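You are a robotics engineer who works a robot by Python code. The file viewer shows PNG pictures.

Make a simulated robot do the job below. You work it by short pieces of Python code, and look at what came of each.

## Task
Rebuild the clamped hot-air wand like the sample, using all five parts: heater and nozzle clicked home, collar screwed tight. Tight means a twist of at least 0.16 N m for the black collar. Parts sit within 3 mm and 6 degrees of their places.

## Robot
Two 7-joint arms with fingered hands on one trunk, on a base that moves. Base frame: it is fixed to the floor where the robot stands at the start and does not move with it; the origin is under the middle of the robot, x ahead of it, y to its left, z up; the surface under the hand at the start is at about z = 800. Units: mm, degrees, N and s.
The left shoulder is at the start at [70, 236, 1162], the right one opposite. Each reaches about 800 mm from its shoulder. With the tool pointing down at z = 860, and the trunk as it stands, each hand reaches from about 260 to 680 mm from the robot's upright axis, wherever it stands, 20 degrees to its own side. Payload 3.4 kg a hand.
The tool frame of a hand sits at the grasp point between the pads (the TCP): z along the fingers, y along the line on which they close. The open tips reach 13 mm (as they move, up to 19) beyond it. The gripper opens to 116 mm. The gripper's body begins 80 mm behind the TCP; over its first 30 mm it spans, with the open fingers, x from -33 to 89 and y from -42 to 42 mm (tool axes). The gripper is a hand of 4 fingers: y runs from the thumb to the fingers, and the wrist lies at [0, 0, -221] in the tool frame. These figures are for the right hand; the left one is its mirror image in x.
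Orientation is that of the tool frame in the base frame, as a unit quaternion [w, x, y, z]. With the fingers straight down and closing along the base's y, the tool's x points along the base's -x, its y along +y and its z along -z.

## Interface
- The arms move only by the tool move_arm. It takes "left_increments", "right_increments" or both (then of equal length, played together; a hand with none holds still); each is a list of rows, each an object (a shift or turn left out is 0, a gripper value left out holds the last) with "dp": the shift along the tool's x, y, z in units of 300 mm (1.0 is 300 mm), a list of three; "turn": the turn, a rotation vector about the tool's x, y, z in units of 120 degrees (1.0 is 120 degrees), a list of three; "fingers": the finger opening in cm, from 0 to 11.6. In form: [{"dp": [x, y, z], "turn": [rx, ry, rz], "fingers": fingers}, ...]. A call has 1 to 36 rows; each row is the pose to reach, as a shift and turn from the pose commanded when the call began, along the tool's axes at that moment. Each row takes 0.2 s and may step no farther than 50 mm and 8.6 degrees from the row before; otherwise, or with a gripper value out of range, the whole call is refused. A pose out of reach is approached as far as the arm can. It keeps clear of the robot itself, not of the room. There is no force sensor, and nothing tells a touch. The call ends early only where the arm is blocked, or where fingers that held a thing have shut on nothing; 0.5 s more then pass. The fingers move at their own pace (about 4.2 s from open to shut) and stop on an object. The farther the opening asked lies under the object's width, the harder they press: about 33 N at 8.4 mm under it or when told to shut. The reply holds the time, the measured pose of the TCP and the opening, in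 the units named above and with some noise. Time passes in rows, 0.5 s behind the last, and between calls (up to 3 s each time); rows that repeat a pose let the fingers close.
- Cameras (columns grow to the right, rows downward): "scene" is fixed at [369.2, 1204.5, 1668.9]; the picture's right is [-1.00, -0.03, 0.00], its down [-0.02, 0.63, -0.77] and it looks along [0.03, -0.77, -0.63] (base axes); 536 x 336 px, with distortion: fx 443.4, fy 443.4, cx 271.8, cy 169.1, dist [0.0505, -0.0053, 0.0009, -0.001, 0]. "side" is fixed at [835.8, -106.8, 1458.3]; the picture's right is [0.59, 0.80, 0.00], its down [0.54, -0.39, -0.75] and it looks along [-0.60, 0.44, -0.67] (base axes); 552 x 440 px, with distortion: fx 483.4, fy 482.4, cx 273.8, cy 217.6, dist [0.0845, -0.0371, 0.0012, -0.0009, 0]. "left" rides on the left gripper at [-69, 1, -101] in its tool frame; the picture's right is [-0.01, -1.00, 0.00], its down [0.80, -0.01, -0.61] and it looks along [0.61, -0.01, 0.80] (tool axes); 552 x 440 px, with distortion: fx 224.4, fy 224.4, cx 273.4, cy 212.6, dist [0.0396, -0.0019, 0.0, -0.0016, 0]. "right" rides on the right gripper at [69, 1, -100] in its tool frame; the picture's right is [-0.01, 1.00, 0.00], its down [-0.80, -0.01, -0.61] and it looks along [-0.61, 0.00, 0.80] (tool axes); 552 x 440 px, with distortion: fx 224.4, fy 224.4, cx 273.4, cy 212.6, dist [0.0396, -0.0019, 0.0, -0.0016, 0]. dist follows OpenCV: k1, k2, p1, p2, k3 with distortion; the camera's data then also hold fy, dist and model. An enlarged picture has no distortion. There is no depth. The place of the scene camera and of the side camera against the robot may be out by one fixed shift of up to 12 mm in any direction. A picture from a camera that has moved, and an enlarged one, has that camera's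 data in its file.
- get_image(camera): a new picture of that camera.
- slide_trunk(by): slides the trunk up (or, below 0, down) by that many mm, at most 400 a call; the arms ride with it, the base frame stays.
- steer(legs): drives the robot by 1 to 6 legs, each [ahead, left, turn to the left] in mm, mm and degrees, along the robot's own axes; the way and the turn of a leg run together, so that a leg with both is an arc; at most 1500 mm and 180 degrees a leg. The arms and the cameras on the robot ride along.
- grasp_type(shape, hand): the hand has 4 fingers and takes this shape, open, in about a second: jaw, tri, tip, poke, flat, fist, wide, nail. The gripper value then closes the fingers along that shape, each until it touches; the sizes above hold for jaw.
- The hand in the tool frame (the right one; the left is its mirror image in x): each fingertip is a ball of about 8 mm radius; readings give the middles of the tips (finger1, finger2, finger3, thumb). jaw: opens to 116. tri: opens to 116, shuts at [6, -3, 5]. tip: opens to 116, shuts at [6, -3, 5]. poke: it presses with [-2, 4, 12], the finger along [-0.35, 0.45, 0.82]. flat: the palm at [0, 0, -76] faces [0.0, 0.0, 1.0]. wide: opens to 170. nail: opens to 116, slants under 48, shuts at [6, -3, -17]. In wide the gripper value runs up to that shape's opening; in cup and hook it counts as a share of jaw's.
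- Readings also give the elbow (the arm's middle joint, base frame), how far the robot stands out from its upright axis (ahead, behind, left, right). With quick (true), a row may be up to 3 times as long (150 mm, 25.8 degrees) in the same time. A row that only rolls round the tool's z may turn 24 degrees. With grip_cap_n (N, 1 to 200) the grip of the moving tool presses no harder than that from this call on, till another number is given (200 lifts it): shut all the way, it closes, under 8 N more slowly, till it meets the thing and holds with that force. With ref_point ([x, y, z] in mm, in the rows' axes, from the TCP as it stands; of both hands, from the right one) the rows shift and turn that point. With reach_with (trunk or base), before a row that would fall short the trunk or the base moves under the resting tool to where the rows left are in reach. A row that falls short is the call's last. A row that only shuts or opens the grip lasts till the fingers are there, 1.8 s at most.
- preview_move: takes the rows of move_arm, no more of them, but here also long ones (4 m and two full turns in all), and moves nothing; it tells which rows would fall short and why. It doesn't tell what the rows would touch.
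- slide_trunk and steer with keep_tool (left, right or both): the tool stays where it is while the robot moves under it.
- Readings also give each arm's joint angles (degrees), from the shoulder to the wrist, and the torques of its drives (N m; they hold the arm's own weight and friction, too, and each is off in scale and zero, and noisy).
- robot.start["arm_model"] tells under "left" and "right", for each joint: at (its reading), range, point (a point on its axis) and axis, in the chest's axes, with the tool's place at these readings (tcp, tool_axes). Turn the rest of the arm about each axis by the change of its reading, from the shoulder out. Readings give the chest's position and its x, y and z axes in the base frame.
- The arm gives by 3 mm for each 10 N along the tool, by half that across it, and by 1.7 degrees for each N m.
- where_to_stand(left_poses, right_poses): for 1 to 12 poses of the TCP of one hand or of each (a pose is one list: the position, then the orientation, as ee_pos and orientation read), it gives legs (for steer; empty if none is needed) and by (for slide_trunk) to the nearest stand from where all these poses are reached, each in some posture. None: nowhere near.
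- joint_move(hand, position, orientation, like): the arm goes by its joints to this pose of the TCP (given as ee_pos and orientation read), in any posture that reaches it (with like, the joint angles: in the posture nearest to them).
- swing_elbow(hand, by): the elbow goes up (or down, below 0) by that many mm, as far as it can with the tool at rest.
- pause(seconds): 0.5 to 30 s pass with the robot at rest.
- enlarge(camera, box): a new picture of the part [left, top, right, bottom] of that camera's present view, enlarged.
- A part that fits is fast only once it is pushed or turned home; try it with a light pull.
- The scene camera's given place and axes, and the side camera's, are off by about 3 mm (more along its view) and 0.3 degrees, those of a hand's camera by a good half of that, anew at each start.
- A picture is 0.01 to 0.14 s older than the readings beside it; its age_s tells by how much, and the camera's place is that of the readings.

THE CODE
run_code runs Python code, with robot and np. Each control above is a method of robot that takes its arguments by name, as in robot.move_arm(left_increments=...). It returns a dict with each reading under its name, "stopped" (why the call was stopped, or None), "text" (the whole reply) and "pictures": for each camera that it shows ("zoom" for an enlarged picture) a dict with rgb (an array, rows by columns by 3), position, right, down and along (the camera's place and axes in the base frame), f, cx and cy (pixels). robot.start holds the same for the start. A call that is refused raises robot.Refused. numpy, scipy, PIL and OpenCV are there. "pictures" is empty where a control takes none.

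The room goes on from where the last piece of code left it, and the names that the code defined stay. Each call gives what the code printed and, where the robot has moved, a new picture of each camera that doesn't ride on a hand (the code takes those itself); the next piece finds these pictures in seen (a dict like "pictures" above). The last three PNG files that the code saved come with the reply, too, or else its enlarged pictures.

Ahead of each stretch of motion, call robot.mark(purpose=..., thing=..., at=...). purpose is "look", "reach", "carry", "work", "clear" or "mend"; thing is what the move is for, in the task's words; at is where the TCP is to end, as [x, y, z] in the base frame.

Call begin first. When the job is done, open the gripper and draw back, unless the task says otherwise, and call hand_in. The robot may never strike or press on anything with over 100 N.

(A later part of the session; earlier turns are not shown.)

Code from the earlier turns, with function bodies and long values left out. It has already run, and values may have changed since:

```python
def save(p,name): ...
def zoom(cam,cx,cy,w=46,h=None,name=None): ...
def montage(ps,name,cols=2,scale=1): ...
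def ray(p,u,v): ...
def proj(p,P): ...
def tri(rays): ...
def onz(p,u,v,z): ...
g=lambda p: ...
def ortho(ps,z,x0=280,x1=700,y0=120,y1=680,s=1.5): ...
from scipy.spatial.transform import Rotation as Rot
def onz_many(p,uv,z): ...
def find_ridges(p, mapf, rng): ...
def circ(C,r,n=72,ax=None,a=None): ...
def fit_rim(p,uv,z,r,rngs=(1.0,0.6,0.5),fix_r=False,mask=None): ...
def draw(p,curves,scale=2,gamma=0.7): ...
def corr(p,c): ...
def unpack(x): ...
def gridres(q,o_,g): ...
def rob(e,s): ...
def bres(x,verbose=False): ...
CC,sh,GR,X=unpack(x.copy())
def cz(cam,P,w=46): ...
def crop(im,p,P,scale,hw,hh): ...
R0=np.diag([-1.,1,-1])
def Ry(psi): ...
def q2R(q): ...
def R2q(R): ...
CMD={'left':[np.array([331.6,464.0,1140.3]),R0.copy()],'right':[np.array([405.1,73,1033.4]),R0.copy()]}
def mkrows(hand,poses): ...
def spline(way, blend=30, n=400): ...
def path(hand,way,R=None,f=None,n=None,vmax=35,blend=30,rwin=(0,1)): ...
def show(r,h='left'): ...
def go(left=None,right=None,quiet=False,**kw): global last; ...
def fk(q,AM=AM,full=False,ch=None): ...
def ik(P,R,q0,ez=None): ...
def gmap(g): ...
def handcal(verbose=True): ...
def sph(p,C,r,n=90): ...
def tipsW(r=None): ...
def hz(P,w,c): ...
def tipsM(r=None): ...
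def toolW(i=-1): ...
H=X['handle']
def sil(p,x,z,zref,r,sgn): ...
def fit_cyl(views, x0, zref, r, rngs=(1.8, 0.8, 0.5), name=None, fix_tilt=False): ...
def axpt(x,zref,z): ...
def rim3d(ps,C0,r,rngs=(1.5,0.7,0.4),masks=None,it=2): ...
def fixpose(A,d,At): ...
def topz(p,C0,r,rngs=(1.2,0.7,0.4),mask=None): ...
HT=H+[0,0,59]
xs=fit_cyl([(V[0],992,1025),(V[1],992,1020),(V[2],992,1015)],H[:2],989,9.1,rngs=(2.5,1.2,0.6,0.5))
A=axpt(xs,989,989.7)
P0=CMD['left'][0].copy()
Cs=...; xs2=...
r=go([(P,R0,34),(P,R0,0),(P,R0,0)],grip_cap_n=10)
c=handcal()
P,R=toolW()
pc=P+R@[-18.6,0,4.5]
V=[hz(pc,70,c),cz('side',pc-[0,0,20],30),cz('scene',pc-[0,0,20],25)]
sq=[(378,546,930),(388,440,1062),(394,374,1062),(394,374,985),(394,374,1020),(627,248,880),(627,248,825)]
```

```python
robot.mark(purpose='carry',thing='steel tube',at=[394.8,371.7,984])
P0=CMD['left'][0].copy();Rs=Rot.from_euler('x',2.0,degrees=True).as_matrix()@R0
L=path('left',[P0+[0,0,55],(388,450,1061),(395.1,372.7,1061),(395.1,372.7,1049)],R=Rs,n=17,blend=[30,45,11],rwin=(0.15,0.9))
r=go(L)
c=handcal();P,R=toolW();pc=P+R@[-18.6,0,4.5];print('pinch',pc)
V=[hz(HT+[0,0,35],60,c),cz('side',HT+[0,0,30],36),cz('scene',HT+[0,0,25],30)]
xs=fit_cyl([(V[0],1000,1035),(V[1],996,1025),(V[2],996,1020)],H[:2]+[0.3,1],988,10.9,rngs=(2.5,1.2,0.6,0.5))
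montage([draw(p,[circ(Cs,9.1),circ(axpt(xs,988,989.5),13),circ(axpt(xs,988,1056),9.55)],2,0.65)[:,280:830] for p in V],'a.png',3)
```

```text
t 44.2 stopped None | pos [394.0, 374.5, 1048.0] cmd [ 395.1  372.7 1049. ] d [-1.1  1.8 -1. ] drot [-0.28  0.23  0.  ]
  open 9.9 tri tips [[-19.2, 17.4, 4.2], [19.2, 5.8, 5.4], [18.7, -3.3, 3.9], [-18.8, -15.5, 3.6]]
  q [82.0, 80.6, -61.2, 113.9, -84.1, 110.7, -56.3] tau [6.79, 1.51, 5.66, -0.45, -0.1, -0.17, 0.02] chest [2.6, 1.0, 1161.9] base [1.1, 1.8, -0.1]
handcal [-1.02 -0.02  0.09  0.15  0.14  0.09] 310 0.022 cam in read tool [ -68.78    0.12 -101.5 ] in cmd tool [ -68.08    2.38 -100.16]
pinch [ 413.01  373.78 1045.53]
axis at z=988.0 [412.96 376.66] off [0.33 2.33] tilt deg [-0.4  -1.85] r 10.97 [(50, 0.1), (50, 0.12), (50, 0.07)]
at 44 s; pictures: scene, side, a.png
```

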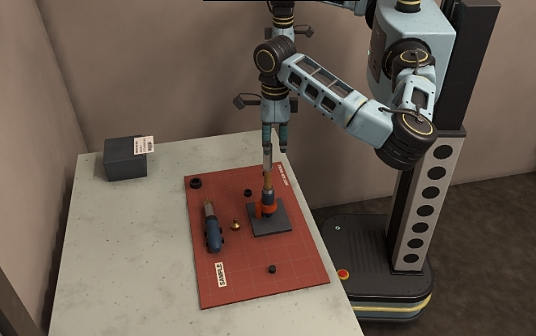

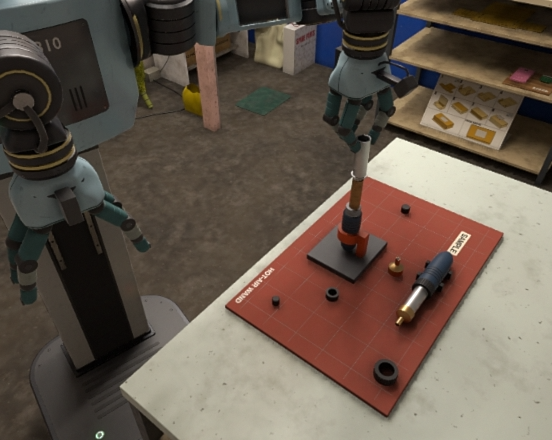

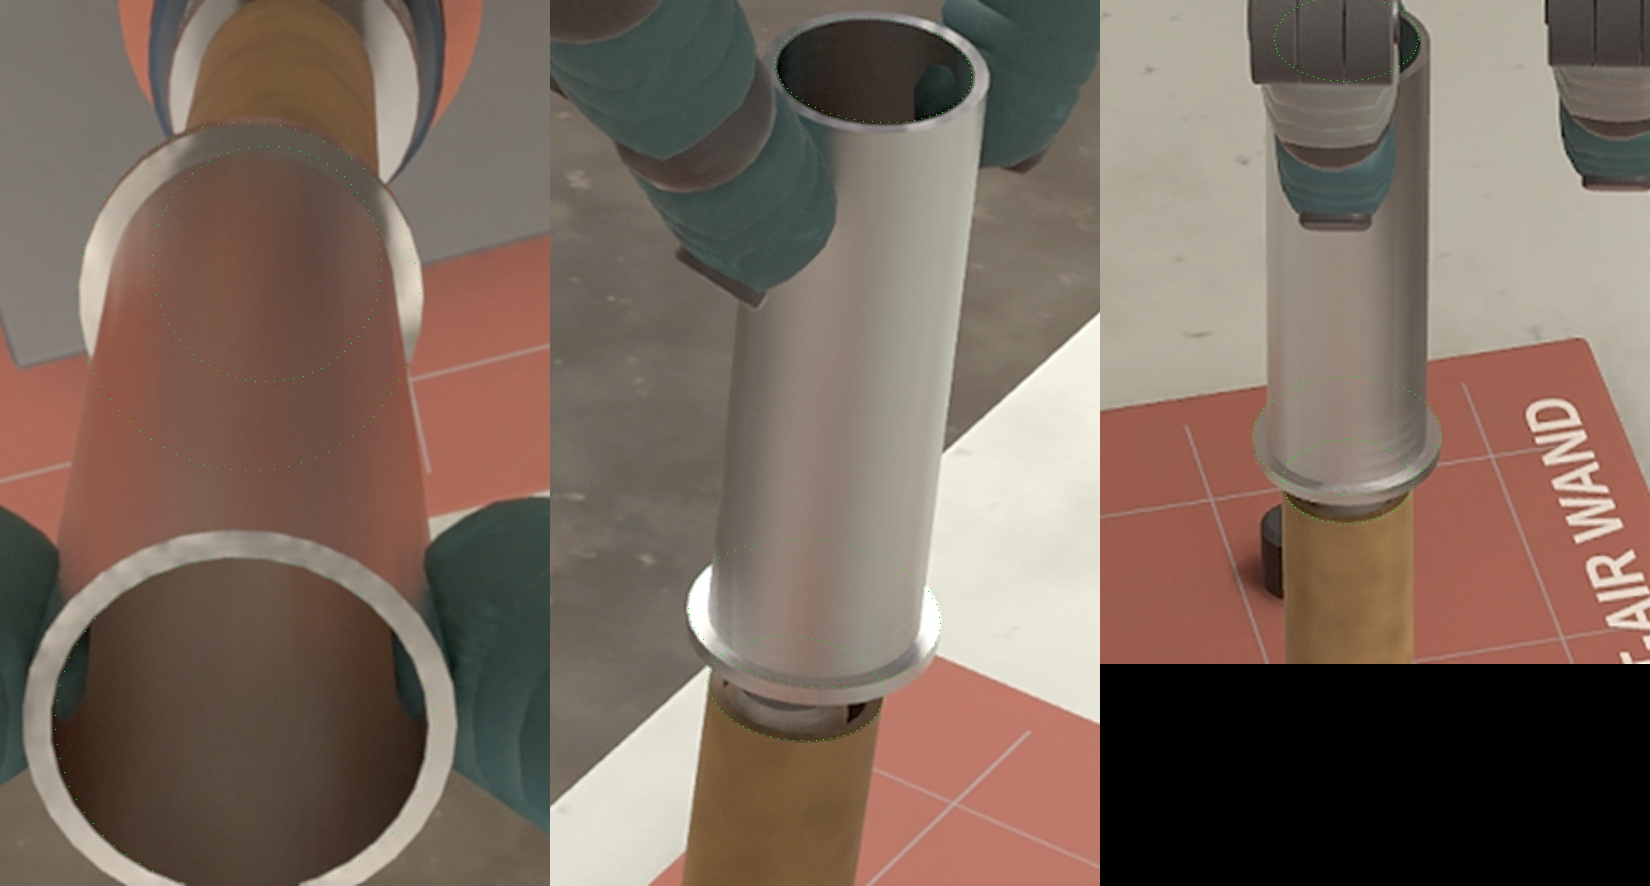

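```python
A=axpt(xs,988,988)
P,R=fixpose(A,[xs[2],xs[3],1],[Cs[0],Cs[1],983]);print(P)
r=go(path('left',[P],R=R,n=3))
def meas_tube(zb,name='a.png'):
    global c,V
    c=handcal();print('tool',toolW()[0]);B=np.array([H[0],H[1],zb])
    V=[hz(B+[0,0,32],62,c),cz('side',B+[0,0,28],36),cz('scene',B+[0,0,22],30)]
    xs=fit_cyl([(V[0],zb+12,zb+47),(V[1],zb+8,zb+37),(V[2],zb+8,zb+32)],H[:2]+[0.2,0.5],zb,10.9,rngs=(2,1.2,0.6,0.5))
    montage([draw(p,[circ(axpt(xs,zb,zb+1.5),13),circ(axpt(xs,zb,zb+68),9.55)],2,0.65)[:,280:830] for p in V],name,3)
    return xs
xs=meas_tube(983)
Ctop=rim3d(V[:2],axpt(xs,983,1051),9.5,rngs=(0.7,0.5,0.4))
ang=lambda a,c0,w:abs((a-c0+180)%360-180)<w
Cf=rim3d(V,axpt(xs,983,984.5),13,rngs=(0.6,0.5,0.4),masks=[lambda a:ang(a,0,110),lambda a:ang(a,-49,120),lambda a:ang(a,93,120)])
```

```text
[ 395.54  373.39 1044.22]
t 45.1 stopped None | pos [395.3, 373.3, 1043.6] cmd [ 395.54  373.39 1044.22] d [-0.24 -0.09 -0.62] drot [ 0.07 -0.17 -0.11]
  open 9.9 tri tips [[-19.2, 17.4, 4.2], [19.2, 5.8, 5.4], [18.7, -3.3, 3.9], [-18.8, -15.5, 3.6]]
  q [81.1, 81.4, -61.3, 113.5, -83.3, 109.1, -57.1] tau [6.66, 0.99, 5.68, -0.41, -0.11, -0.18, 0.03] chest [2.6, 1.0, 1161.9] base [1.1, 1.8, -0.1]
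handcal [-0.99  0.55 -1.49  0.12  0.14  0.08] 302 0.021 cam in read tool [ -68.11    1.59 -100.78] in cmd tool [ -67.57    1.24 -100.36]
tool [ 394.84  373.72 1045.06]
axis at z=983.0 [413.3  375.04] off [0.67 0.72] tilt deg [-0.51 -0.17] r 10.95 [(50, 0.05), (50, 0.13), (50, 0.05)]
rim [ 412.73  374.98 1050.4 ] off [  0.1    0.66 128.13] [0.09, 0.09] [np.float64(0.04), np.float64(0.04)]
rim [413.21 374.97 984.28] off [ 0.58  0.64 62.  ] [0.11, 0.08, 0.04] [np.float64(0.04), np.float64(0.06), np.float64(0.04)]
at 45 s; pictures: scene, side, a.png
```

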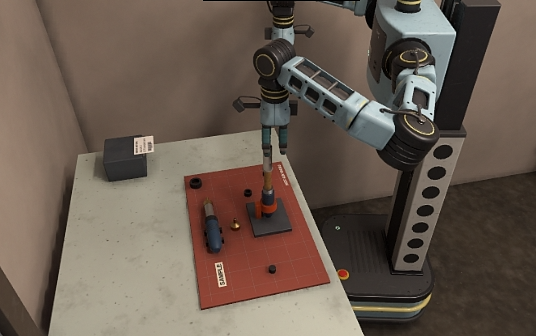

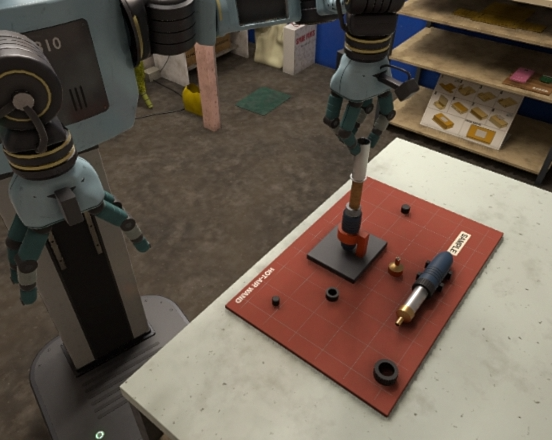

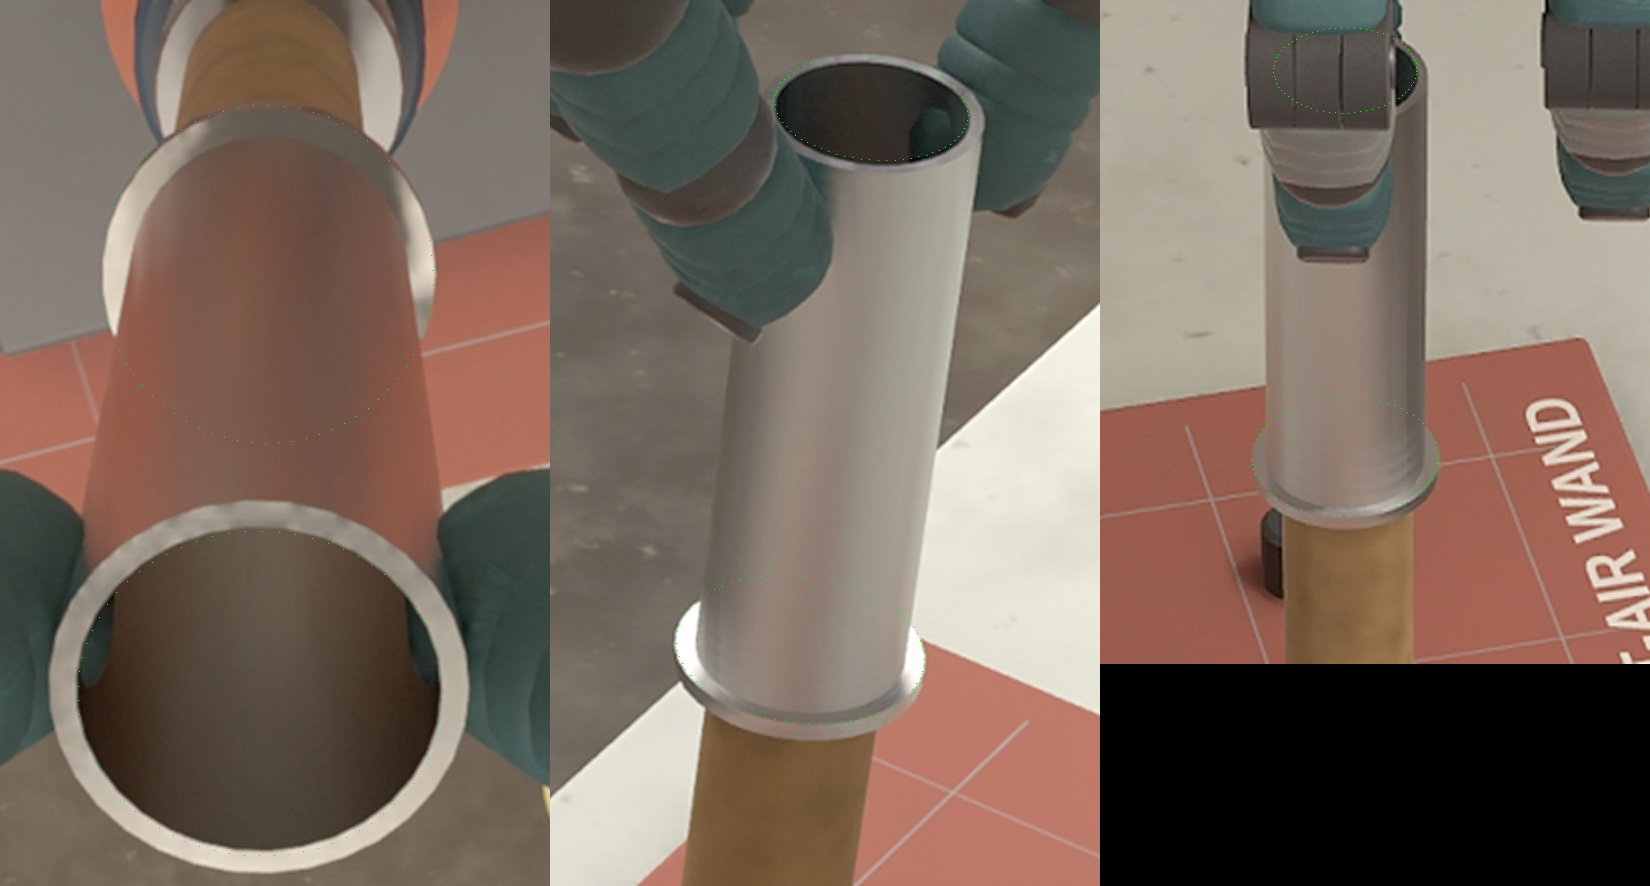

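```python
P0=CMD['left'][0].copy();Rt=CMD['left'][1]
r=go([(P0+[-0.35,0.3,-dz],Rt,None) for dz in (0.7,1.8,3.2,5,8,12)])
xs=meas_tube(970.4)
Ctop=rim3d(V[:2],axpt(xs,970.4,1038.4),9.5,rngs=(0.7,0.5,0.4))
```

```text
t 46.7 stopped None | pos [394.5, 375.0, 1031.5] cmd [ 395.19  373.69 1032.22] d [-0.69  1.31 -0.72] drot [ 0.3  -0.17  0.01]
  open 9.9 tri tips [[-19.2, 17.4, 4.2], [19.2, 5.8, 5.4], [18.7, -3.3, 3.9], [-18.8, -15.5, 3.6]]
  q [79.7, 82.4, -62.1, 114.5, -84.1, 106.9, -57.4] tau [6.54, 1.88, 5.63, -0.4, -0.07, -0.19, -0.01] chest [2.6, 1.0, 1161.9] base [1.1, 1.8, -0.1]
handcal [ 0.02 -0.73  0.42  0.21  0.06  0.19] 300 0.022 cam in read tool [ -68.12    0.48 -100.49] in cmd tool [-67.14   1.26 -99.96]
tool [ 394.11  374.15 1032.62]
axis at z=970.4 [412.62 375.62] off [-0.   1.3] tilt deg [-0.61 -0.38] r 10.98 [(50, 0.08), (50, 0.11), (50, 0.07)]
rim [ 411.98  375.4  1037.91] off [ -0.65   1.07 115.64] [0.11, 0.11] [np.float64(0.08), np.float64(0.06)]
at 47 s; pictures: scene, side, a.png
```

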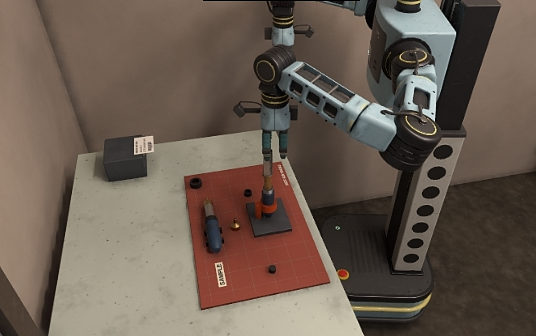

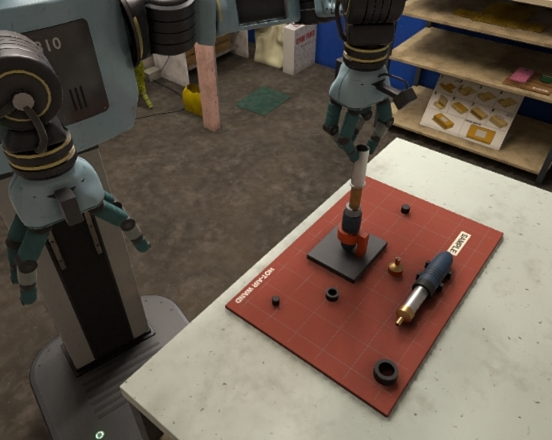

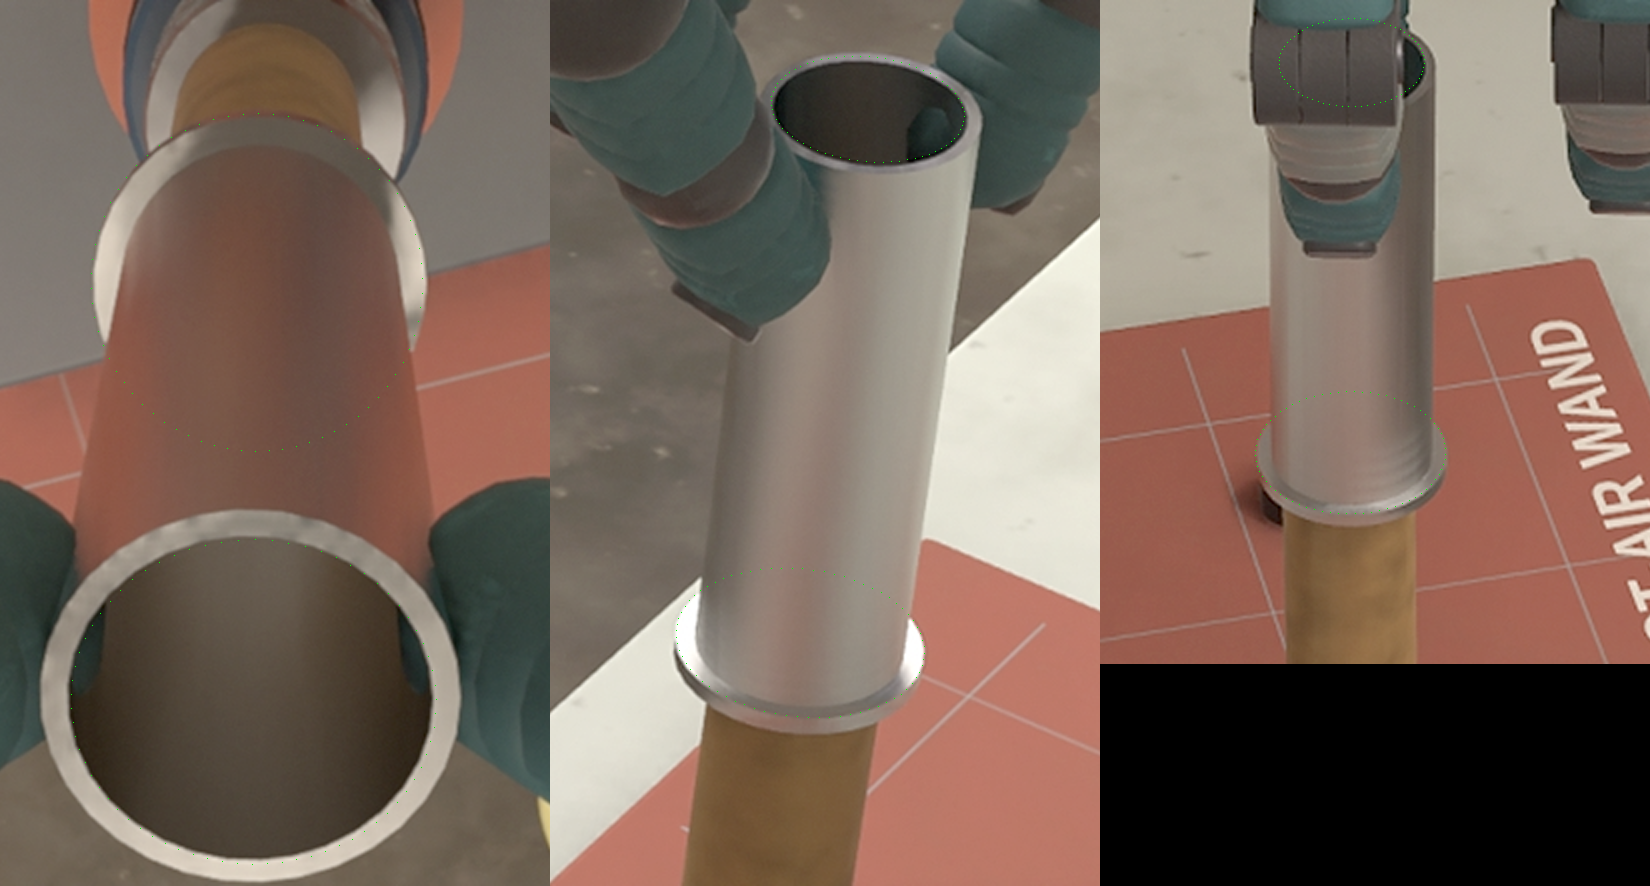

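```python
A=axpt(xs,970.4,969.9)
P,R=fixpose(A,[xs[2],xs[3]*0.7,1],[H[0],H[1],924.3]);print(P)
P0=CMD['left'][0].copy()
r=go(path('left',[[P[0],P[1],P[2]+22],P],R=R,n=8,rwin=(0,0.55),blend=10))
xs=meas_tube(924.3)
Ctop=rim3d(V[:2],axpt(xs,924.3,992.3),9.5,rngs=(0.7,0.5,0.4))
```

```text
[395.86 372.68 986.81]
t 48.6 stopped None | pos [395.8, 373.2, 987.6] cmd [395.86 372.68 986.81] d [-0.06  0.52  0.79] drot [-0.23  0.14  0.01]
  open 9.9 tri tips [[-19.2, 17.4, 4.2], [19.2, 5.8, 5.4], [18.7, -3.3, 3.9], [-18.8, -15.5, 3.6]]
  q [74.5, 83.7, -65.0, 115.5, -86.7, 100.1, -58.3] tau [6.47, 2.48, 5.81, -0.38, -0.13, -0.16, 0.0] chest [2.6, 1.0, 1161.9] base [1.1, 1.8, -0.1]
handcal [-0.06  1.36 -0.39  0.18  0.15  0.12] 261 0.026 cam in read tool [-68.16   0.56 -99.9 ] in cmd tool [ -68.33    1.5  -100.52]
tool [395.55 372.85 988.06]
axis at z=924.3 [413.21 373.58] off [ 0.58 -0.74] tilt deg [0.31 0.38] r 10.95 [(50, 0.04), (50, 0.05), (50, 0.07)]
rim [412.74 374.14 992.07] off [ 0.11 -0.18 69.8 ] [0.17, 0.17] [np.float64(0.19), np.float64(0.15)]
at 49 s; pictures: scene, side, a.png
```

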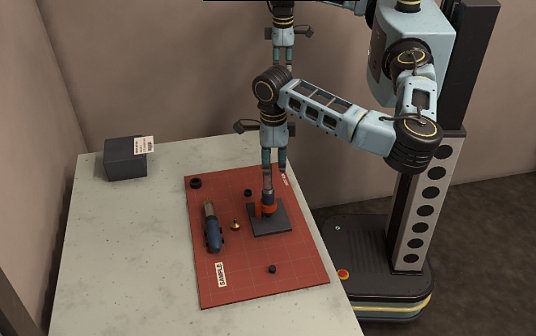

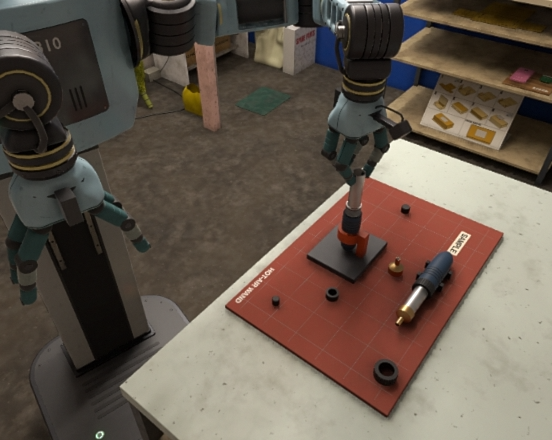

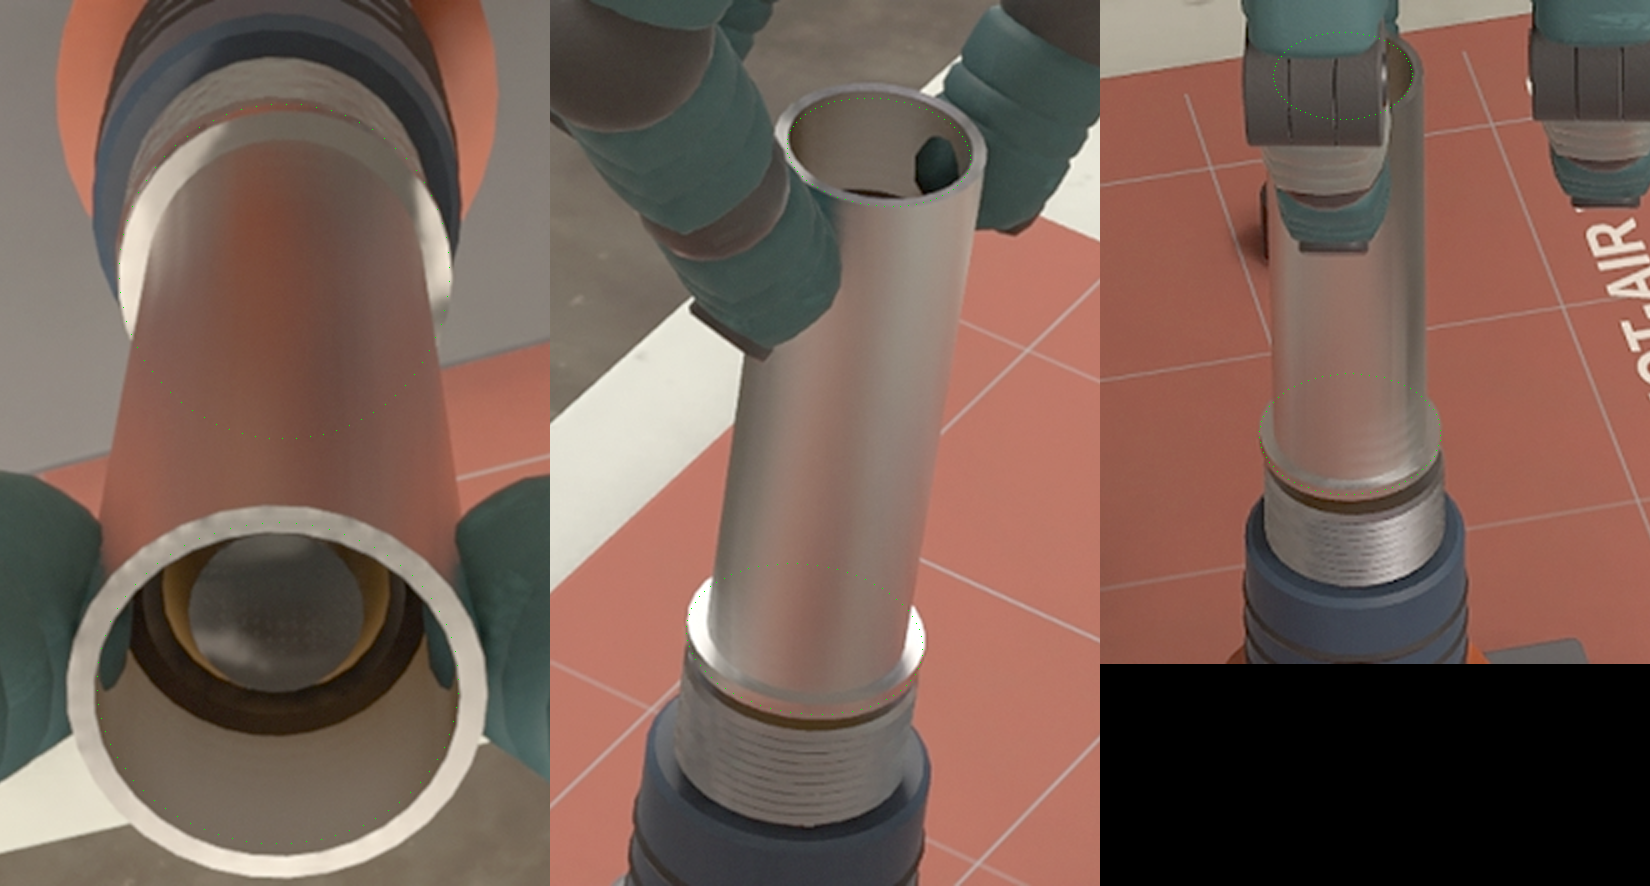

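```python
P0=CMD['left'][0].copy();Rt=CMD['left'][1]
r=go([(P0+[-0.55,0.55,-dz],Rt,None) for dz in (1,2.2,3.1)])
xs=meas_tube(922.4)
Ctop=rim3d(V[:2],axpt(xs,922.4,990.4),9.5,rngs=(0.7,0.5,0.4))
```

```text
t 49.4 stopped None | pos [394.8, 373.9, 984.3] cmd [395.31 373.23 983.71] d [-0.51  0.67  0.59] drot [-0.12 -0.09  0.01]
  open 9.9 tri tips [[-19.2, 17.4, 4.2], [19.0, 7.1, 5.3], [18.7, -3.3, 3.9], [-18.8, -15.5, 3.6]]
  q [74.2, 84.0, -65.2, 115.6, -86.9, 99.5, -58.5] tau [6.11, 1.76, 5.46, -0.55, -0.16, -0.14, 0.06] chest [2.5, 0.9, 1161.9] base [1.1, 1.8, -0.1]
handcal [-1.28  0.08 -0.56  0.08  0.22  0.13] 258 0.025 cam in read tool [ -68.93    0.98 -100.06] in cmd tool [ -68.26    1.87 -100.75]
tool [394.98 373.73 985.17]
axis at z=922.4 [412.24 374.77] off [-0.39  0.45] tilt deg [ 0.8  -0.01] r 10.94 [(50, 0.04), (50, 0.11), (50, 0.16)]
rim [412.97 374.9  990.72] off [ 0.35  0.57 68.44] [0.07, 0.07] [np.float64(0.08), np.float64(0.08)]
at 49 s; pictures: scene, side, a.png
```

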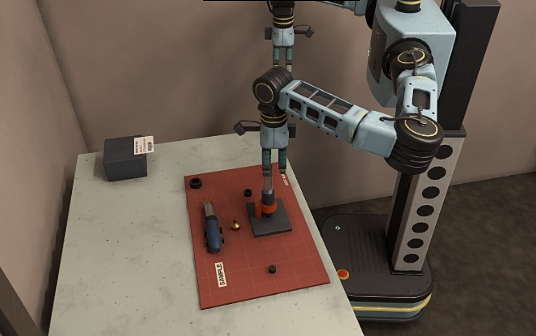

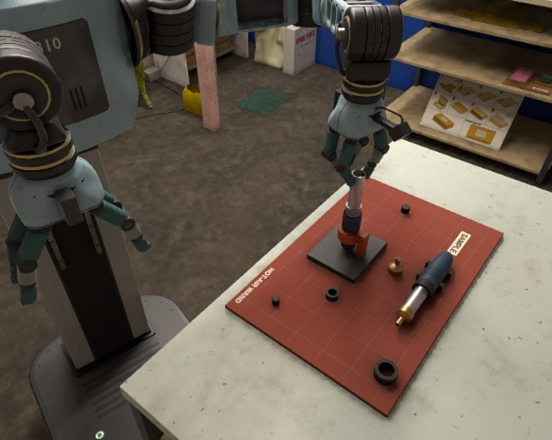

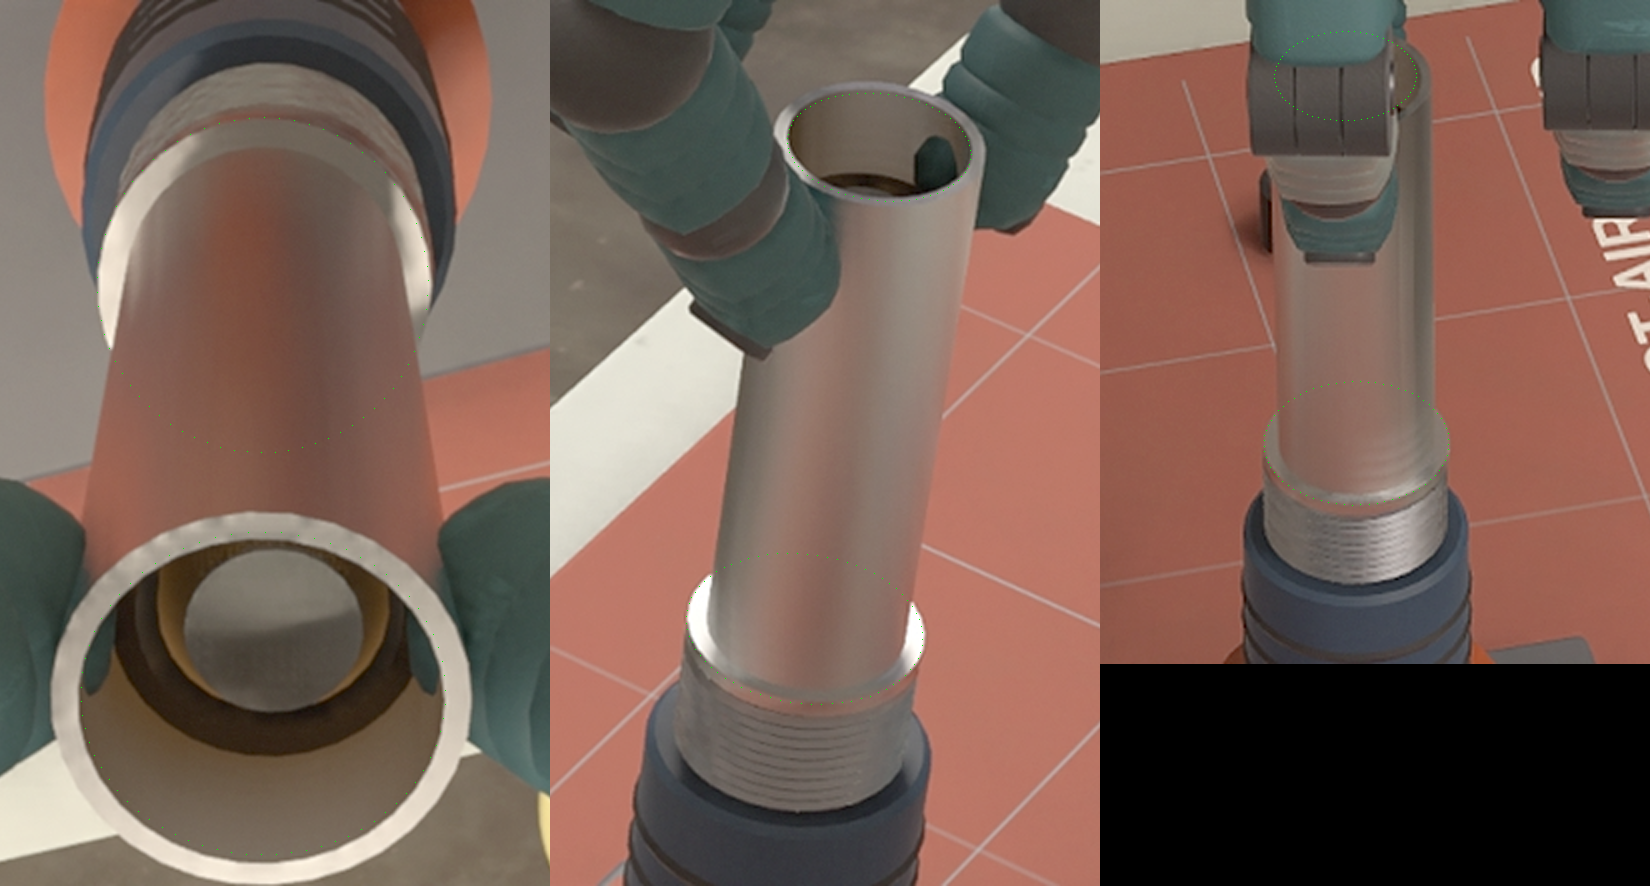

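```python
robot.mark(purpose='clear',thing='steel tube',at=[395.3,373.2,1012])
P0=CMD['left'][0].copy()
r=go([(P0+[0,-0.25,-0.2],CMD['left'][1],35)])
if r['left_opening']>29:
    L=path('left',[(395.3,373.0,1025),(540,296,1005),(627.2,248,905),(627.2,248,833)],R=Ry(110),f=35,n=26,blend=[20,50,40],rwin=(0.06,0.9))
    t=robot.preview_move(left_increments=mkrows('left',L))['text'];print(t)
    if t.startswith('every'):
        robot.mark(purpose='reach',thing='black collar',at=[627.2,248,824])
        r=go(L)
        c=handcal();P,R=toolW();print('tool',P,X['collar'],np.degrees(Rot.from_matrix(R@Ry(110).T).as_rotvec()))
        K=X['collar']
        montage([draw(p,[circ(K,11.35)],1,0.6) for p in (hz(K,80,c),cz('side',K,40),cz('scene',K,25))],'a.png',3)
        V=[cz('side',H+[0,0,30],36),cz('scene',H+[0,0,30],30)]
        Ctop=rim3d(V,H+[0,0,68],9.55,rngs=(0.9,0.6,0.4))
        xt=fit_cyl([(V[0],930,985),(V[1],930,985)],H[:2],922.3,10.9,rngs=(1.5,0.6,0.5))
        montage([draw(p,[circ(Ctop,9.55),circ(axpt(xt,922.3,923.8),13)],2,0.65)[:,280:830] for p in V],'b.png',2)
```

```text
t 50.7 stopped None | pos [394.9, 373.9, 983.9] cmd [395.31 372.98 983.51] d [-0.41  0.92  0.39] drot [-0.12 -0.09  0.01]
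  open 35.3 tri tips [[-18.9, 26.5, 4.1], [19.0, 25.2, 4.8], [19.6, -24.8, 5.1], [-19.0, -26.5, 4.7]]
  q [74.1, 84.0, -65.2, 115.6, -87.0, 99.5, -58.5] tau [6.82, 2.08, 5.88, -0.37, -0.04, -0.08, 0.0] chest [2.6, 0.9, 1161.9] base [1.1, 1.8, -0.1]
every row is in reach
left fingertips at the last pose, as now bent (base frame): [[596.0, 257.0, 829.0], [610.0, 222.0, 828.0], [657.0, 239.0, 828.0], [645.0, 275.0, 828.0]]
t 57.0 stopped None | pos [627.7, 248.0, 833.9] cmd [627.2 248.  833. ] d [0.5 0.  0.9] drot [-0.   -0.   -0.21]
  open 34.7 tri tips [[-19.7, 25.7, 4.9], [18.7, 26.7, 5.4], [18.7, -25.8, 5.3], [-19.0, -26.5, 4.7]]
  q [73.9, 20.4, -73.8, 38.0, -107.4, 84.4, 36.2] tau [15.7, 0.93, 3.53, 1.38, -0.02, 0.0, 0.04] chest [3.7, -0.3, 1161.9] base [1.1, 1.8, -0.1]
handcal [-0.58 -0.11 -0.69 -0.27  0.01  0.15] 86 0.014 cam in read tool [ -68.27    1.34 -100.51] in cmd tool [ -68.11    0.63 -101.41]
tool [627.68 247.4  835.26] [627.22 248.03 826.18] [-0.12  0.3  -0.12]
rim [412.18 374.91 990.52] off [-0.45  0.59 68.24] [0.22, 0.22] [np.float64(0.16), np.float64(0.08)]
axis at z=922.3 [412.26 375.57] off [-0.37  1.25] tilt deg [ 0.29 -1.11] r 10.93 [(49, 0.21), (50, 0.07)]
at 57 s; pictures: scene, side, a.png, b.png
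```

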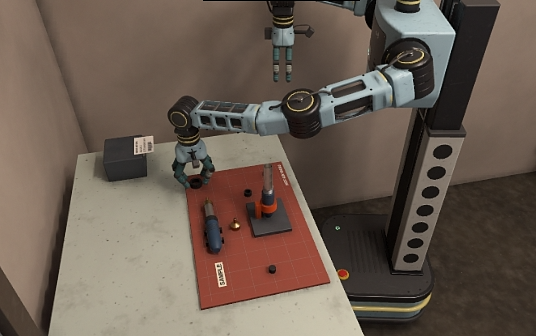

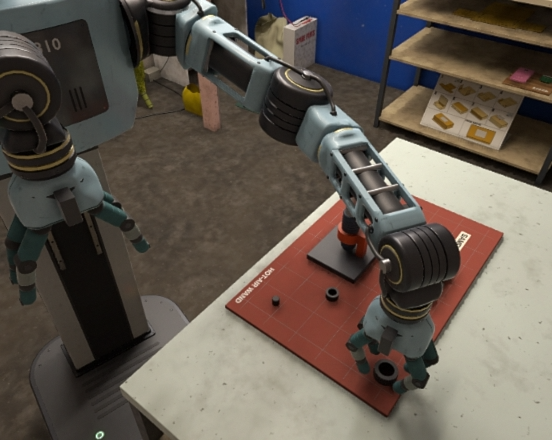

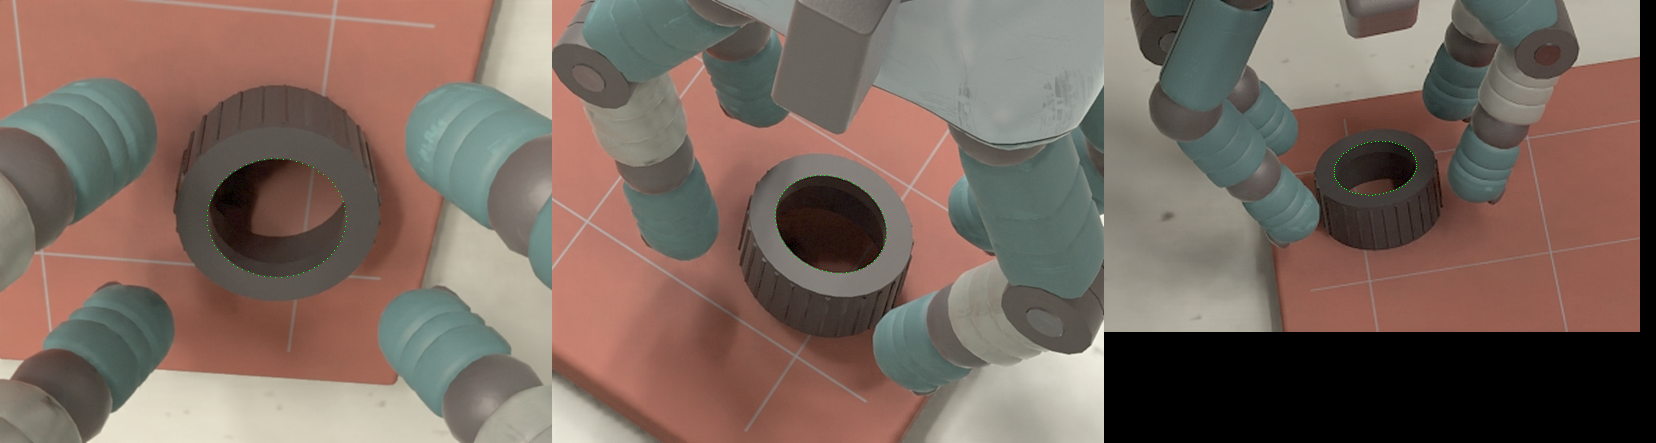

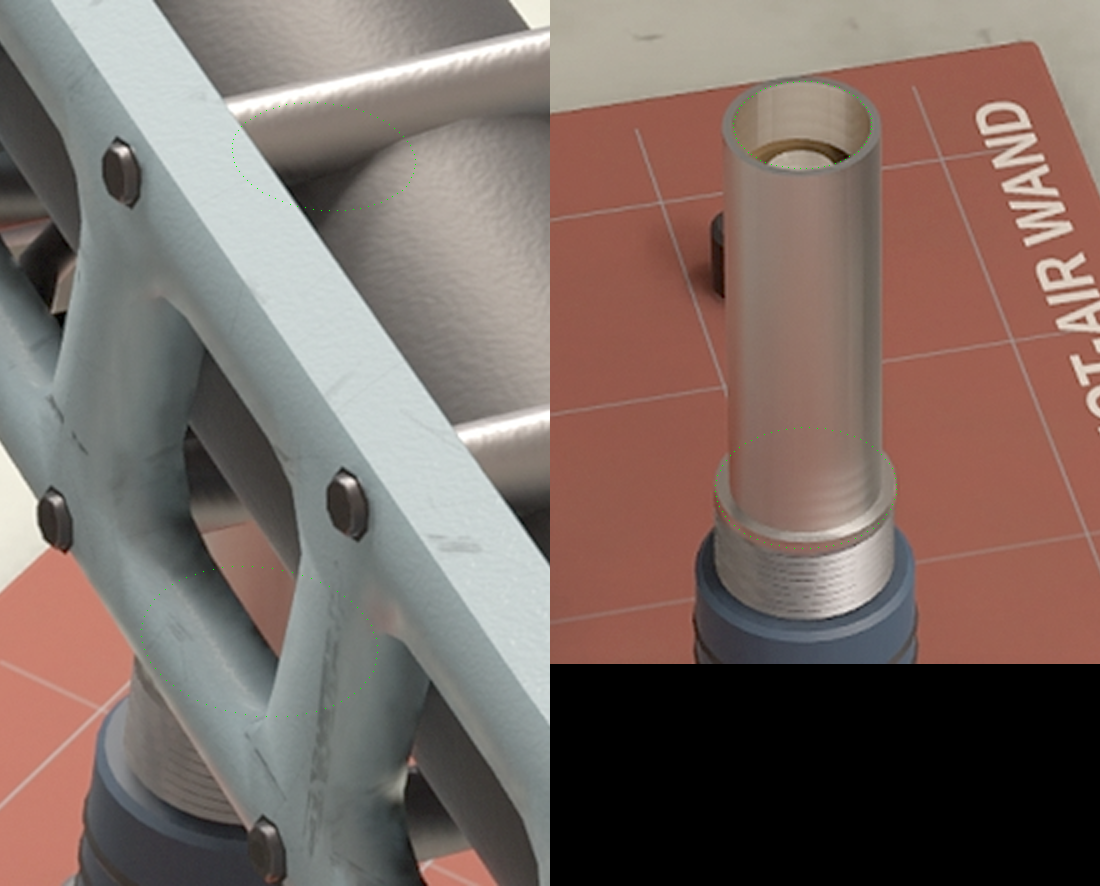

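```python
P=np.array([626.8,248.5,822.9]);R=Ry(110)
L=path('left',[P],n=3)+[(P,R,35),(P,R,0),(P,R,0)]
r=go(L,grip_cap_n=12)
c=handcal();P,R=toolW();print('tool',P)
V=[hz(K,80,c),cz('side',K,40),cz('scene',K,25)]
Ck=rim3d(V,K,11.35,rngs=(1.5,0.8,0.4));print(Ck-K,R.T@(Ck-P))
montage([draw(p,[circ(Ck,11.35)],1,0.6) for p in V],'a.png',3)
```

```text
t 59.6 stopped None | pos [626.7, 247.0, 822.6] cmd [626.8 248.5 822.9] d [-0.1 -1.5 -0.3] drot [-0.03  0.16 -0.21]
  open 9.8 tri tips [[-18.9, 9.8, 3.4], [18.4, 7.3, 2.7], [19.0, -10.3, 3.0], [-19.8, -10.3, 3.0]]
  q [73.0, 19.9, -74.0, 37.0, -107.6, 83.1, 35.7] tau [15.17, 0.77, 3.38, 1.25, -0.09, -0.06, -0.01] chest [3.7, -0.3, 1161.9] base [1.1, 1.8, -0.1]
handcal [-0.88 -0.26 -0.61 -0.31  0.01  0.18] 82 0.01 cam in read tool [ -69.72    1.23 -100.75] in cmd tool [ -68.3     1.3  -100.49]
tool [626.57 247.88 824.23]
rim [627.79 249.04 828.12] off [ 215.16 -125.28  -94.15] [0.06, 0.02, 0.06] [np.float64(0.08), np.float64(0.04), np.float64(0.11)]
[0.57 1.01 1.94] [-0.68 -1.52 -3.9 ]
at 60 s; pictures: scene, side, a.png
```

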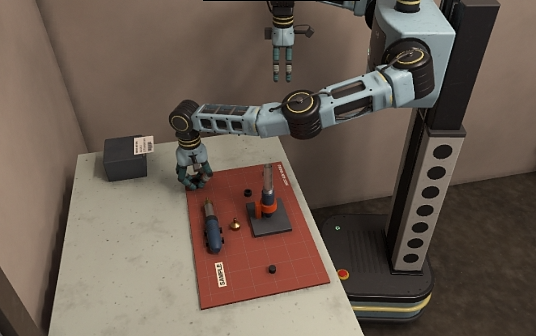

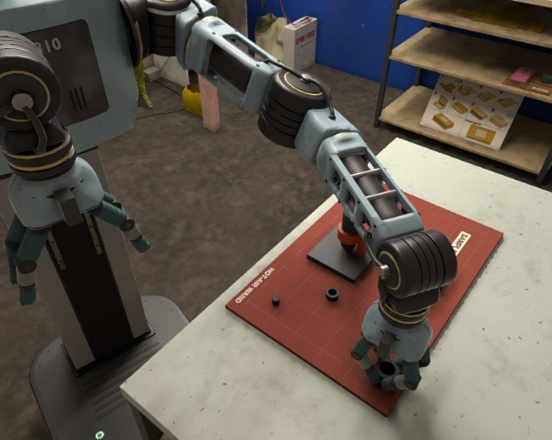

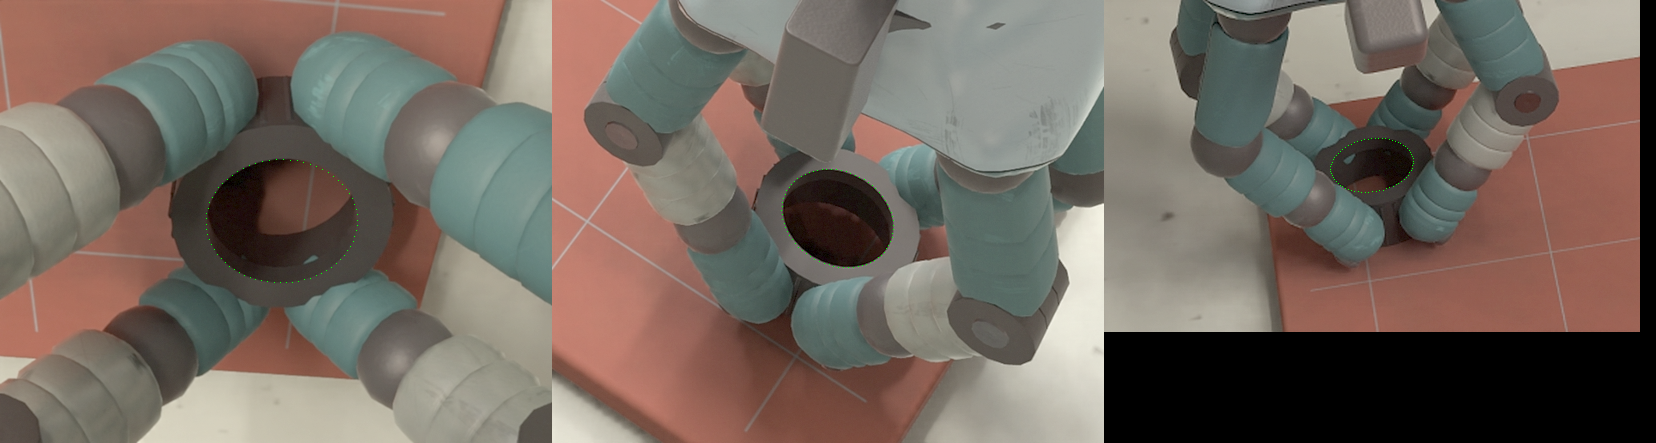

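```python
TT=np.array([412.25,374.8,990.3])
R=Ry(215);Pt=TT-R@[-0.68,-1.52,0];P0=CMD['left'][0].copy()
L=path('left',[P0+[0,0,55],(505,320,1020),(Pt[0],Pt[1],1021),(Pt[0],Pt[1],1008.5)],R=R,n=24,blend=[35,50,12],rwin=(0.06,0.93))
t=robot.preview_move(left_increments=mkrows('left',L+[((Pt[0],Pt[1],925),R,None)]))['text'];print(t)
if t.startswith('every'):
    robot.mark(purpose='carry',thing='black collar',at=[float(Pt[0]),float(Pt[1]),926])
    r=go(L,grip_cap_n=6)
    c=handcal();P,R=toolW();print('tool',P,np.degrees(Rot.from_matrix(R@Ry(215).T).as_rotvec()));K2=P+R@[-0.68,-1.52,-3.9]
    V=[hz(K2-[0,0,15],70,c),cz('side',K2-[0,0,15],30),cz('scene',K2-[0,0,15],25)]
    Ck=rim3d(V,K2,11.35,rngs=(1.5,0.8,0.4));print(R.T@(Ck-P))
    montage([draw(p,[circ(Ck,11.35),circ(TT,10.95)],2,0.6)[:,280:830] for p in V],'a.png',3)
```

```text
every row is in reach
left fingertips at the last pose, as now bent (base frame): [[404.0, 355.0, 922.0], [434.0, 378.0, 922.0], [423.0, 393.0, 922.0], [391.0, 371.0, 922.0]]
t 65.9 stopped None | pos [414.4, 374.2, 1008.4] cmd [ 413.68  373.94 1008.5 ] d [ 0.72  0.26 -0.1 ] drot [ 0.07  0.14 -0.2 ]
  open 9.7 tri tips [[-18.5, 11.1, 3.8], [18.9, 9.0, 3.3], [20.2, -11.7, 4.4], [-18.4, -11.9, 3.9]]
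  q [74.7, 79.6, -61.1, 111.3, -87.6, 103.9, 156.0] tau [7.59, 2.68, 5.93, -0.16, 0.0, -0.08, -0.02] chest [3.0, 1.3, 1163.4] base [1.1, 1.8, -0.1]
handcal [-0.04 -0.82  0.75 -0.01 -0.17  0.13] 362 0.032 cam in read tool [ -68.69    1.08 -100.16] in cmd tool [ -67.82    1.3  -100.15]
tool [ 414.26  374.2  1009.23] [-0.2   0.12 -0.2 ]
rim [ 412.86  374.93 1012.67] off [ 0.23  0.61 90.39] [0.12, 0.26, 0.33] [np.float64(0.1), np.float64(0.08), np.float64(0.14)]
[-0.75 -1.39 -3.43]
at 66 s; pictures: scene, side, a.png
```

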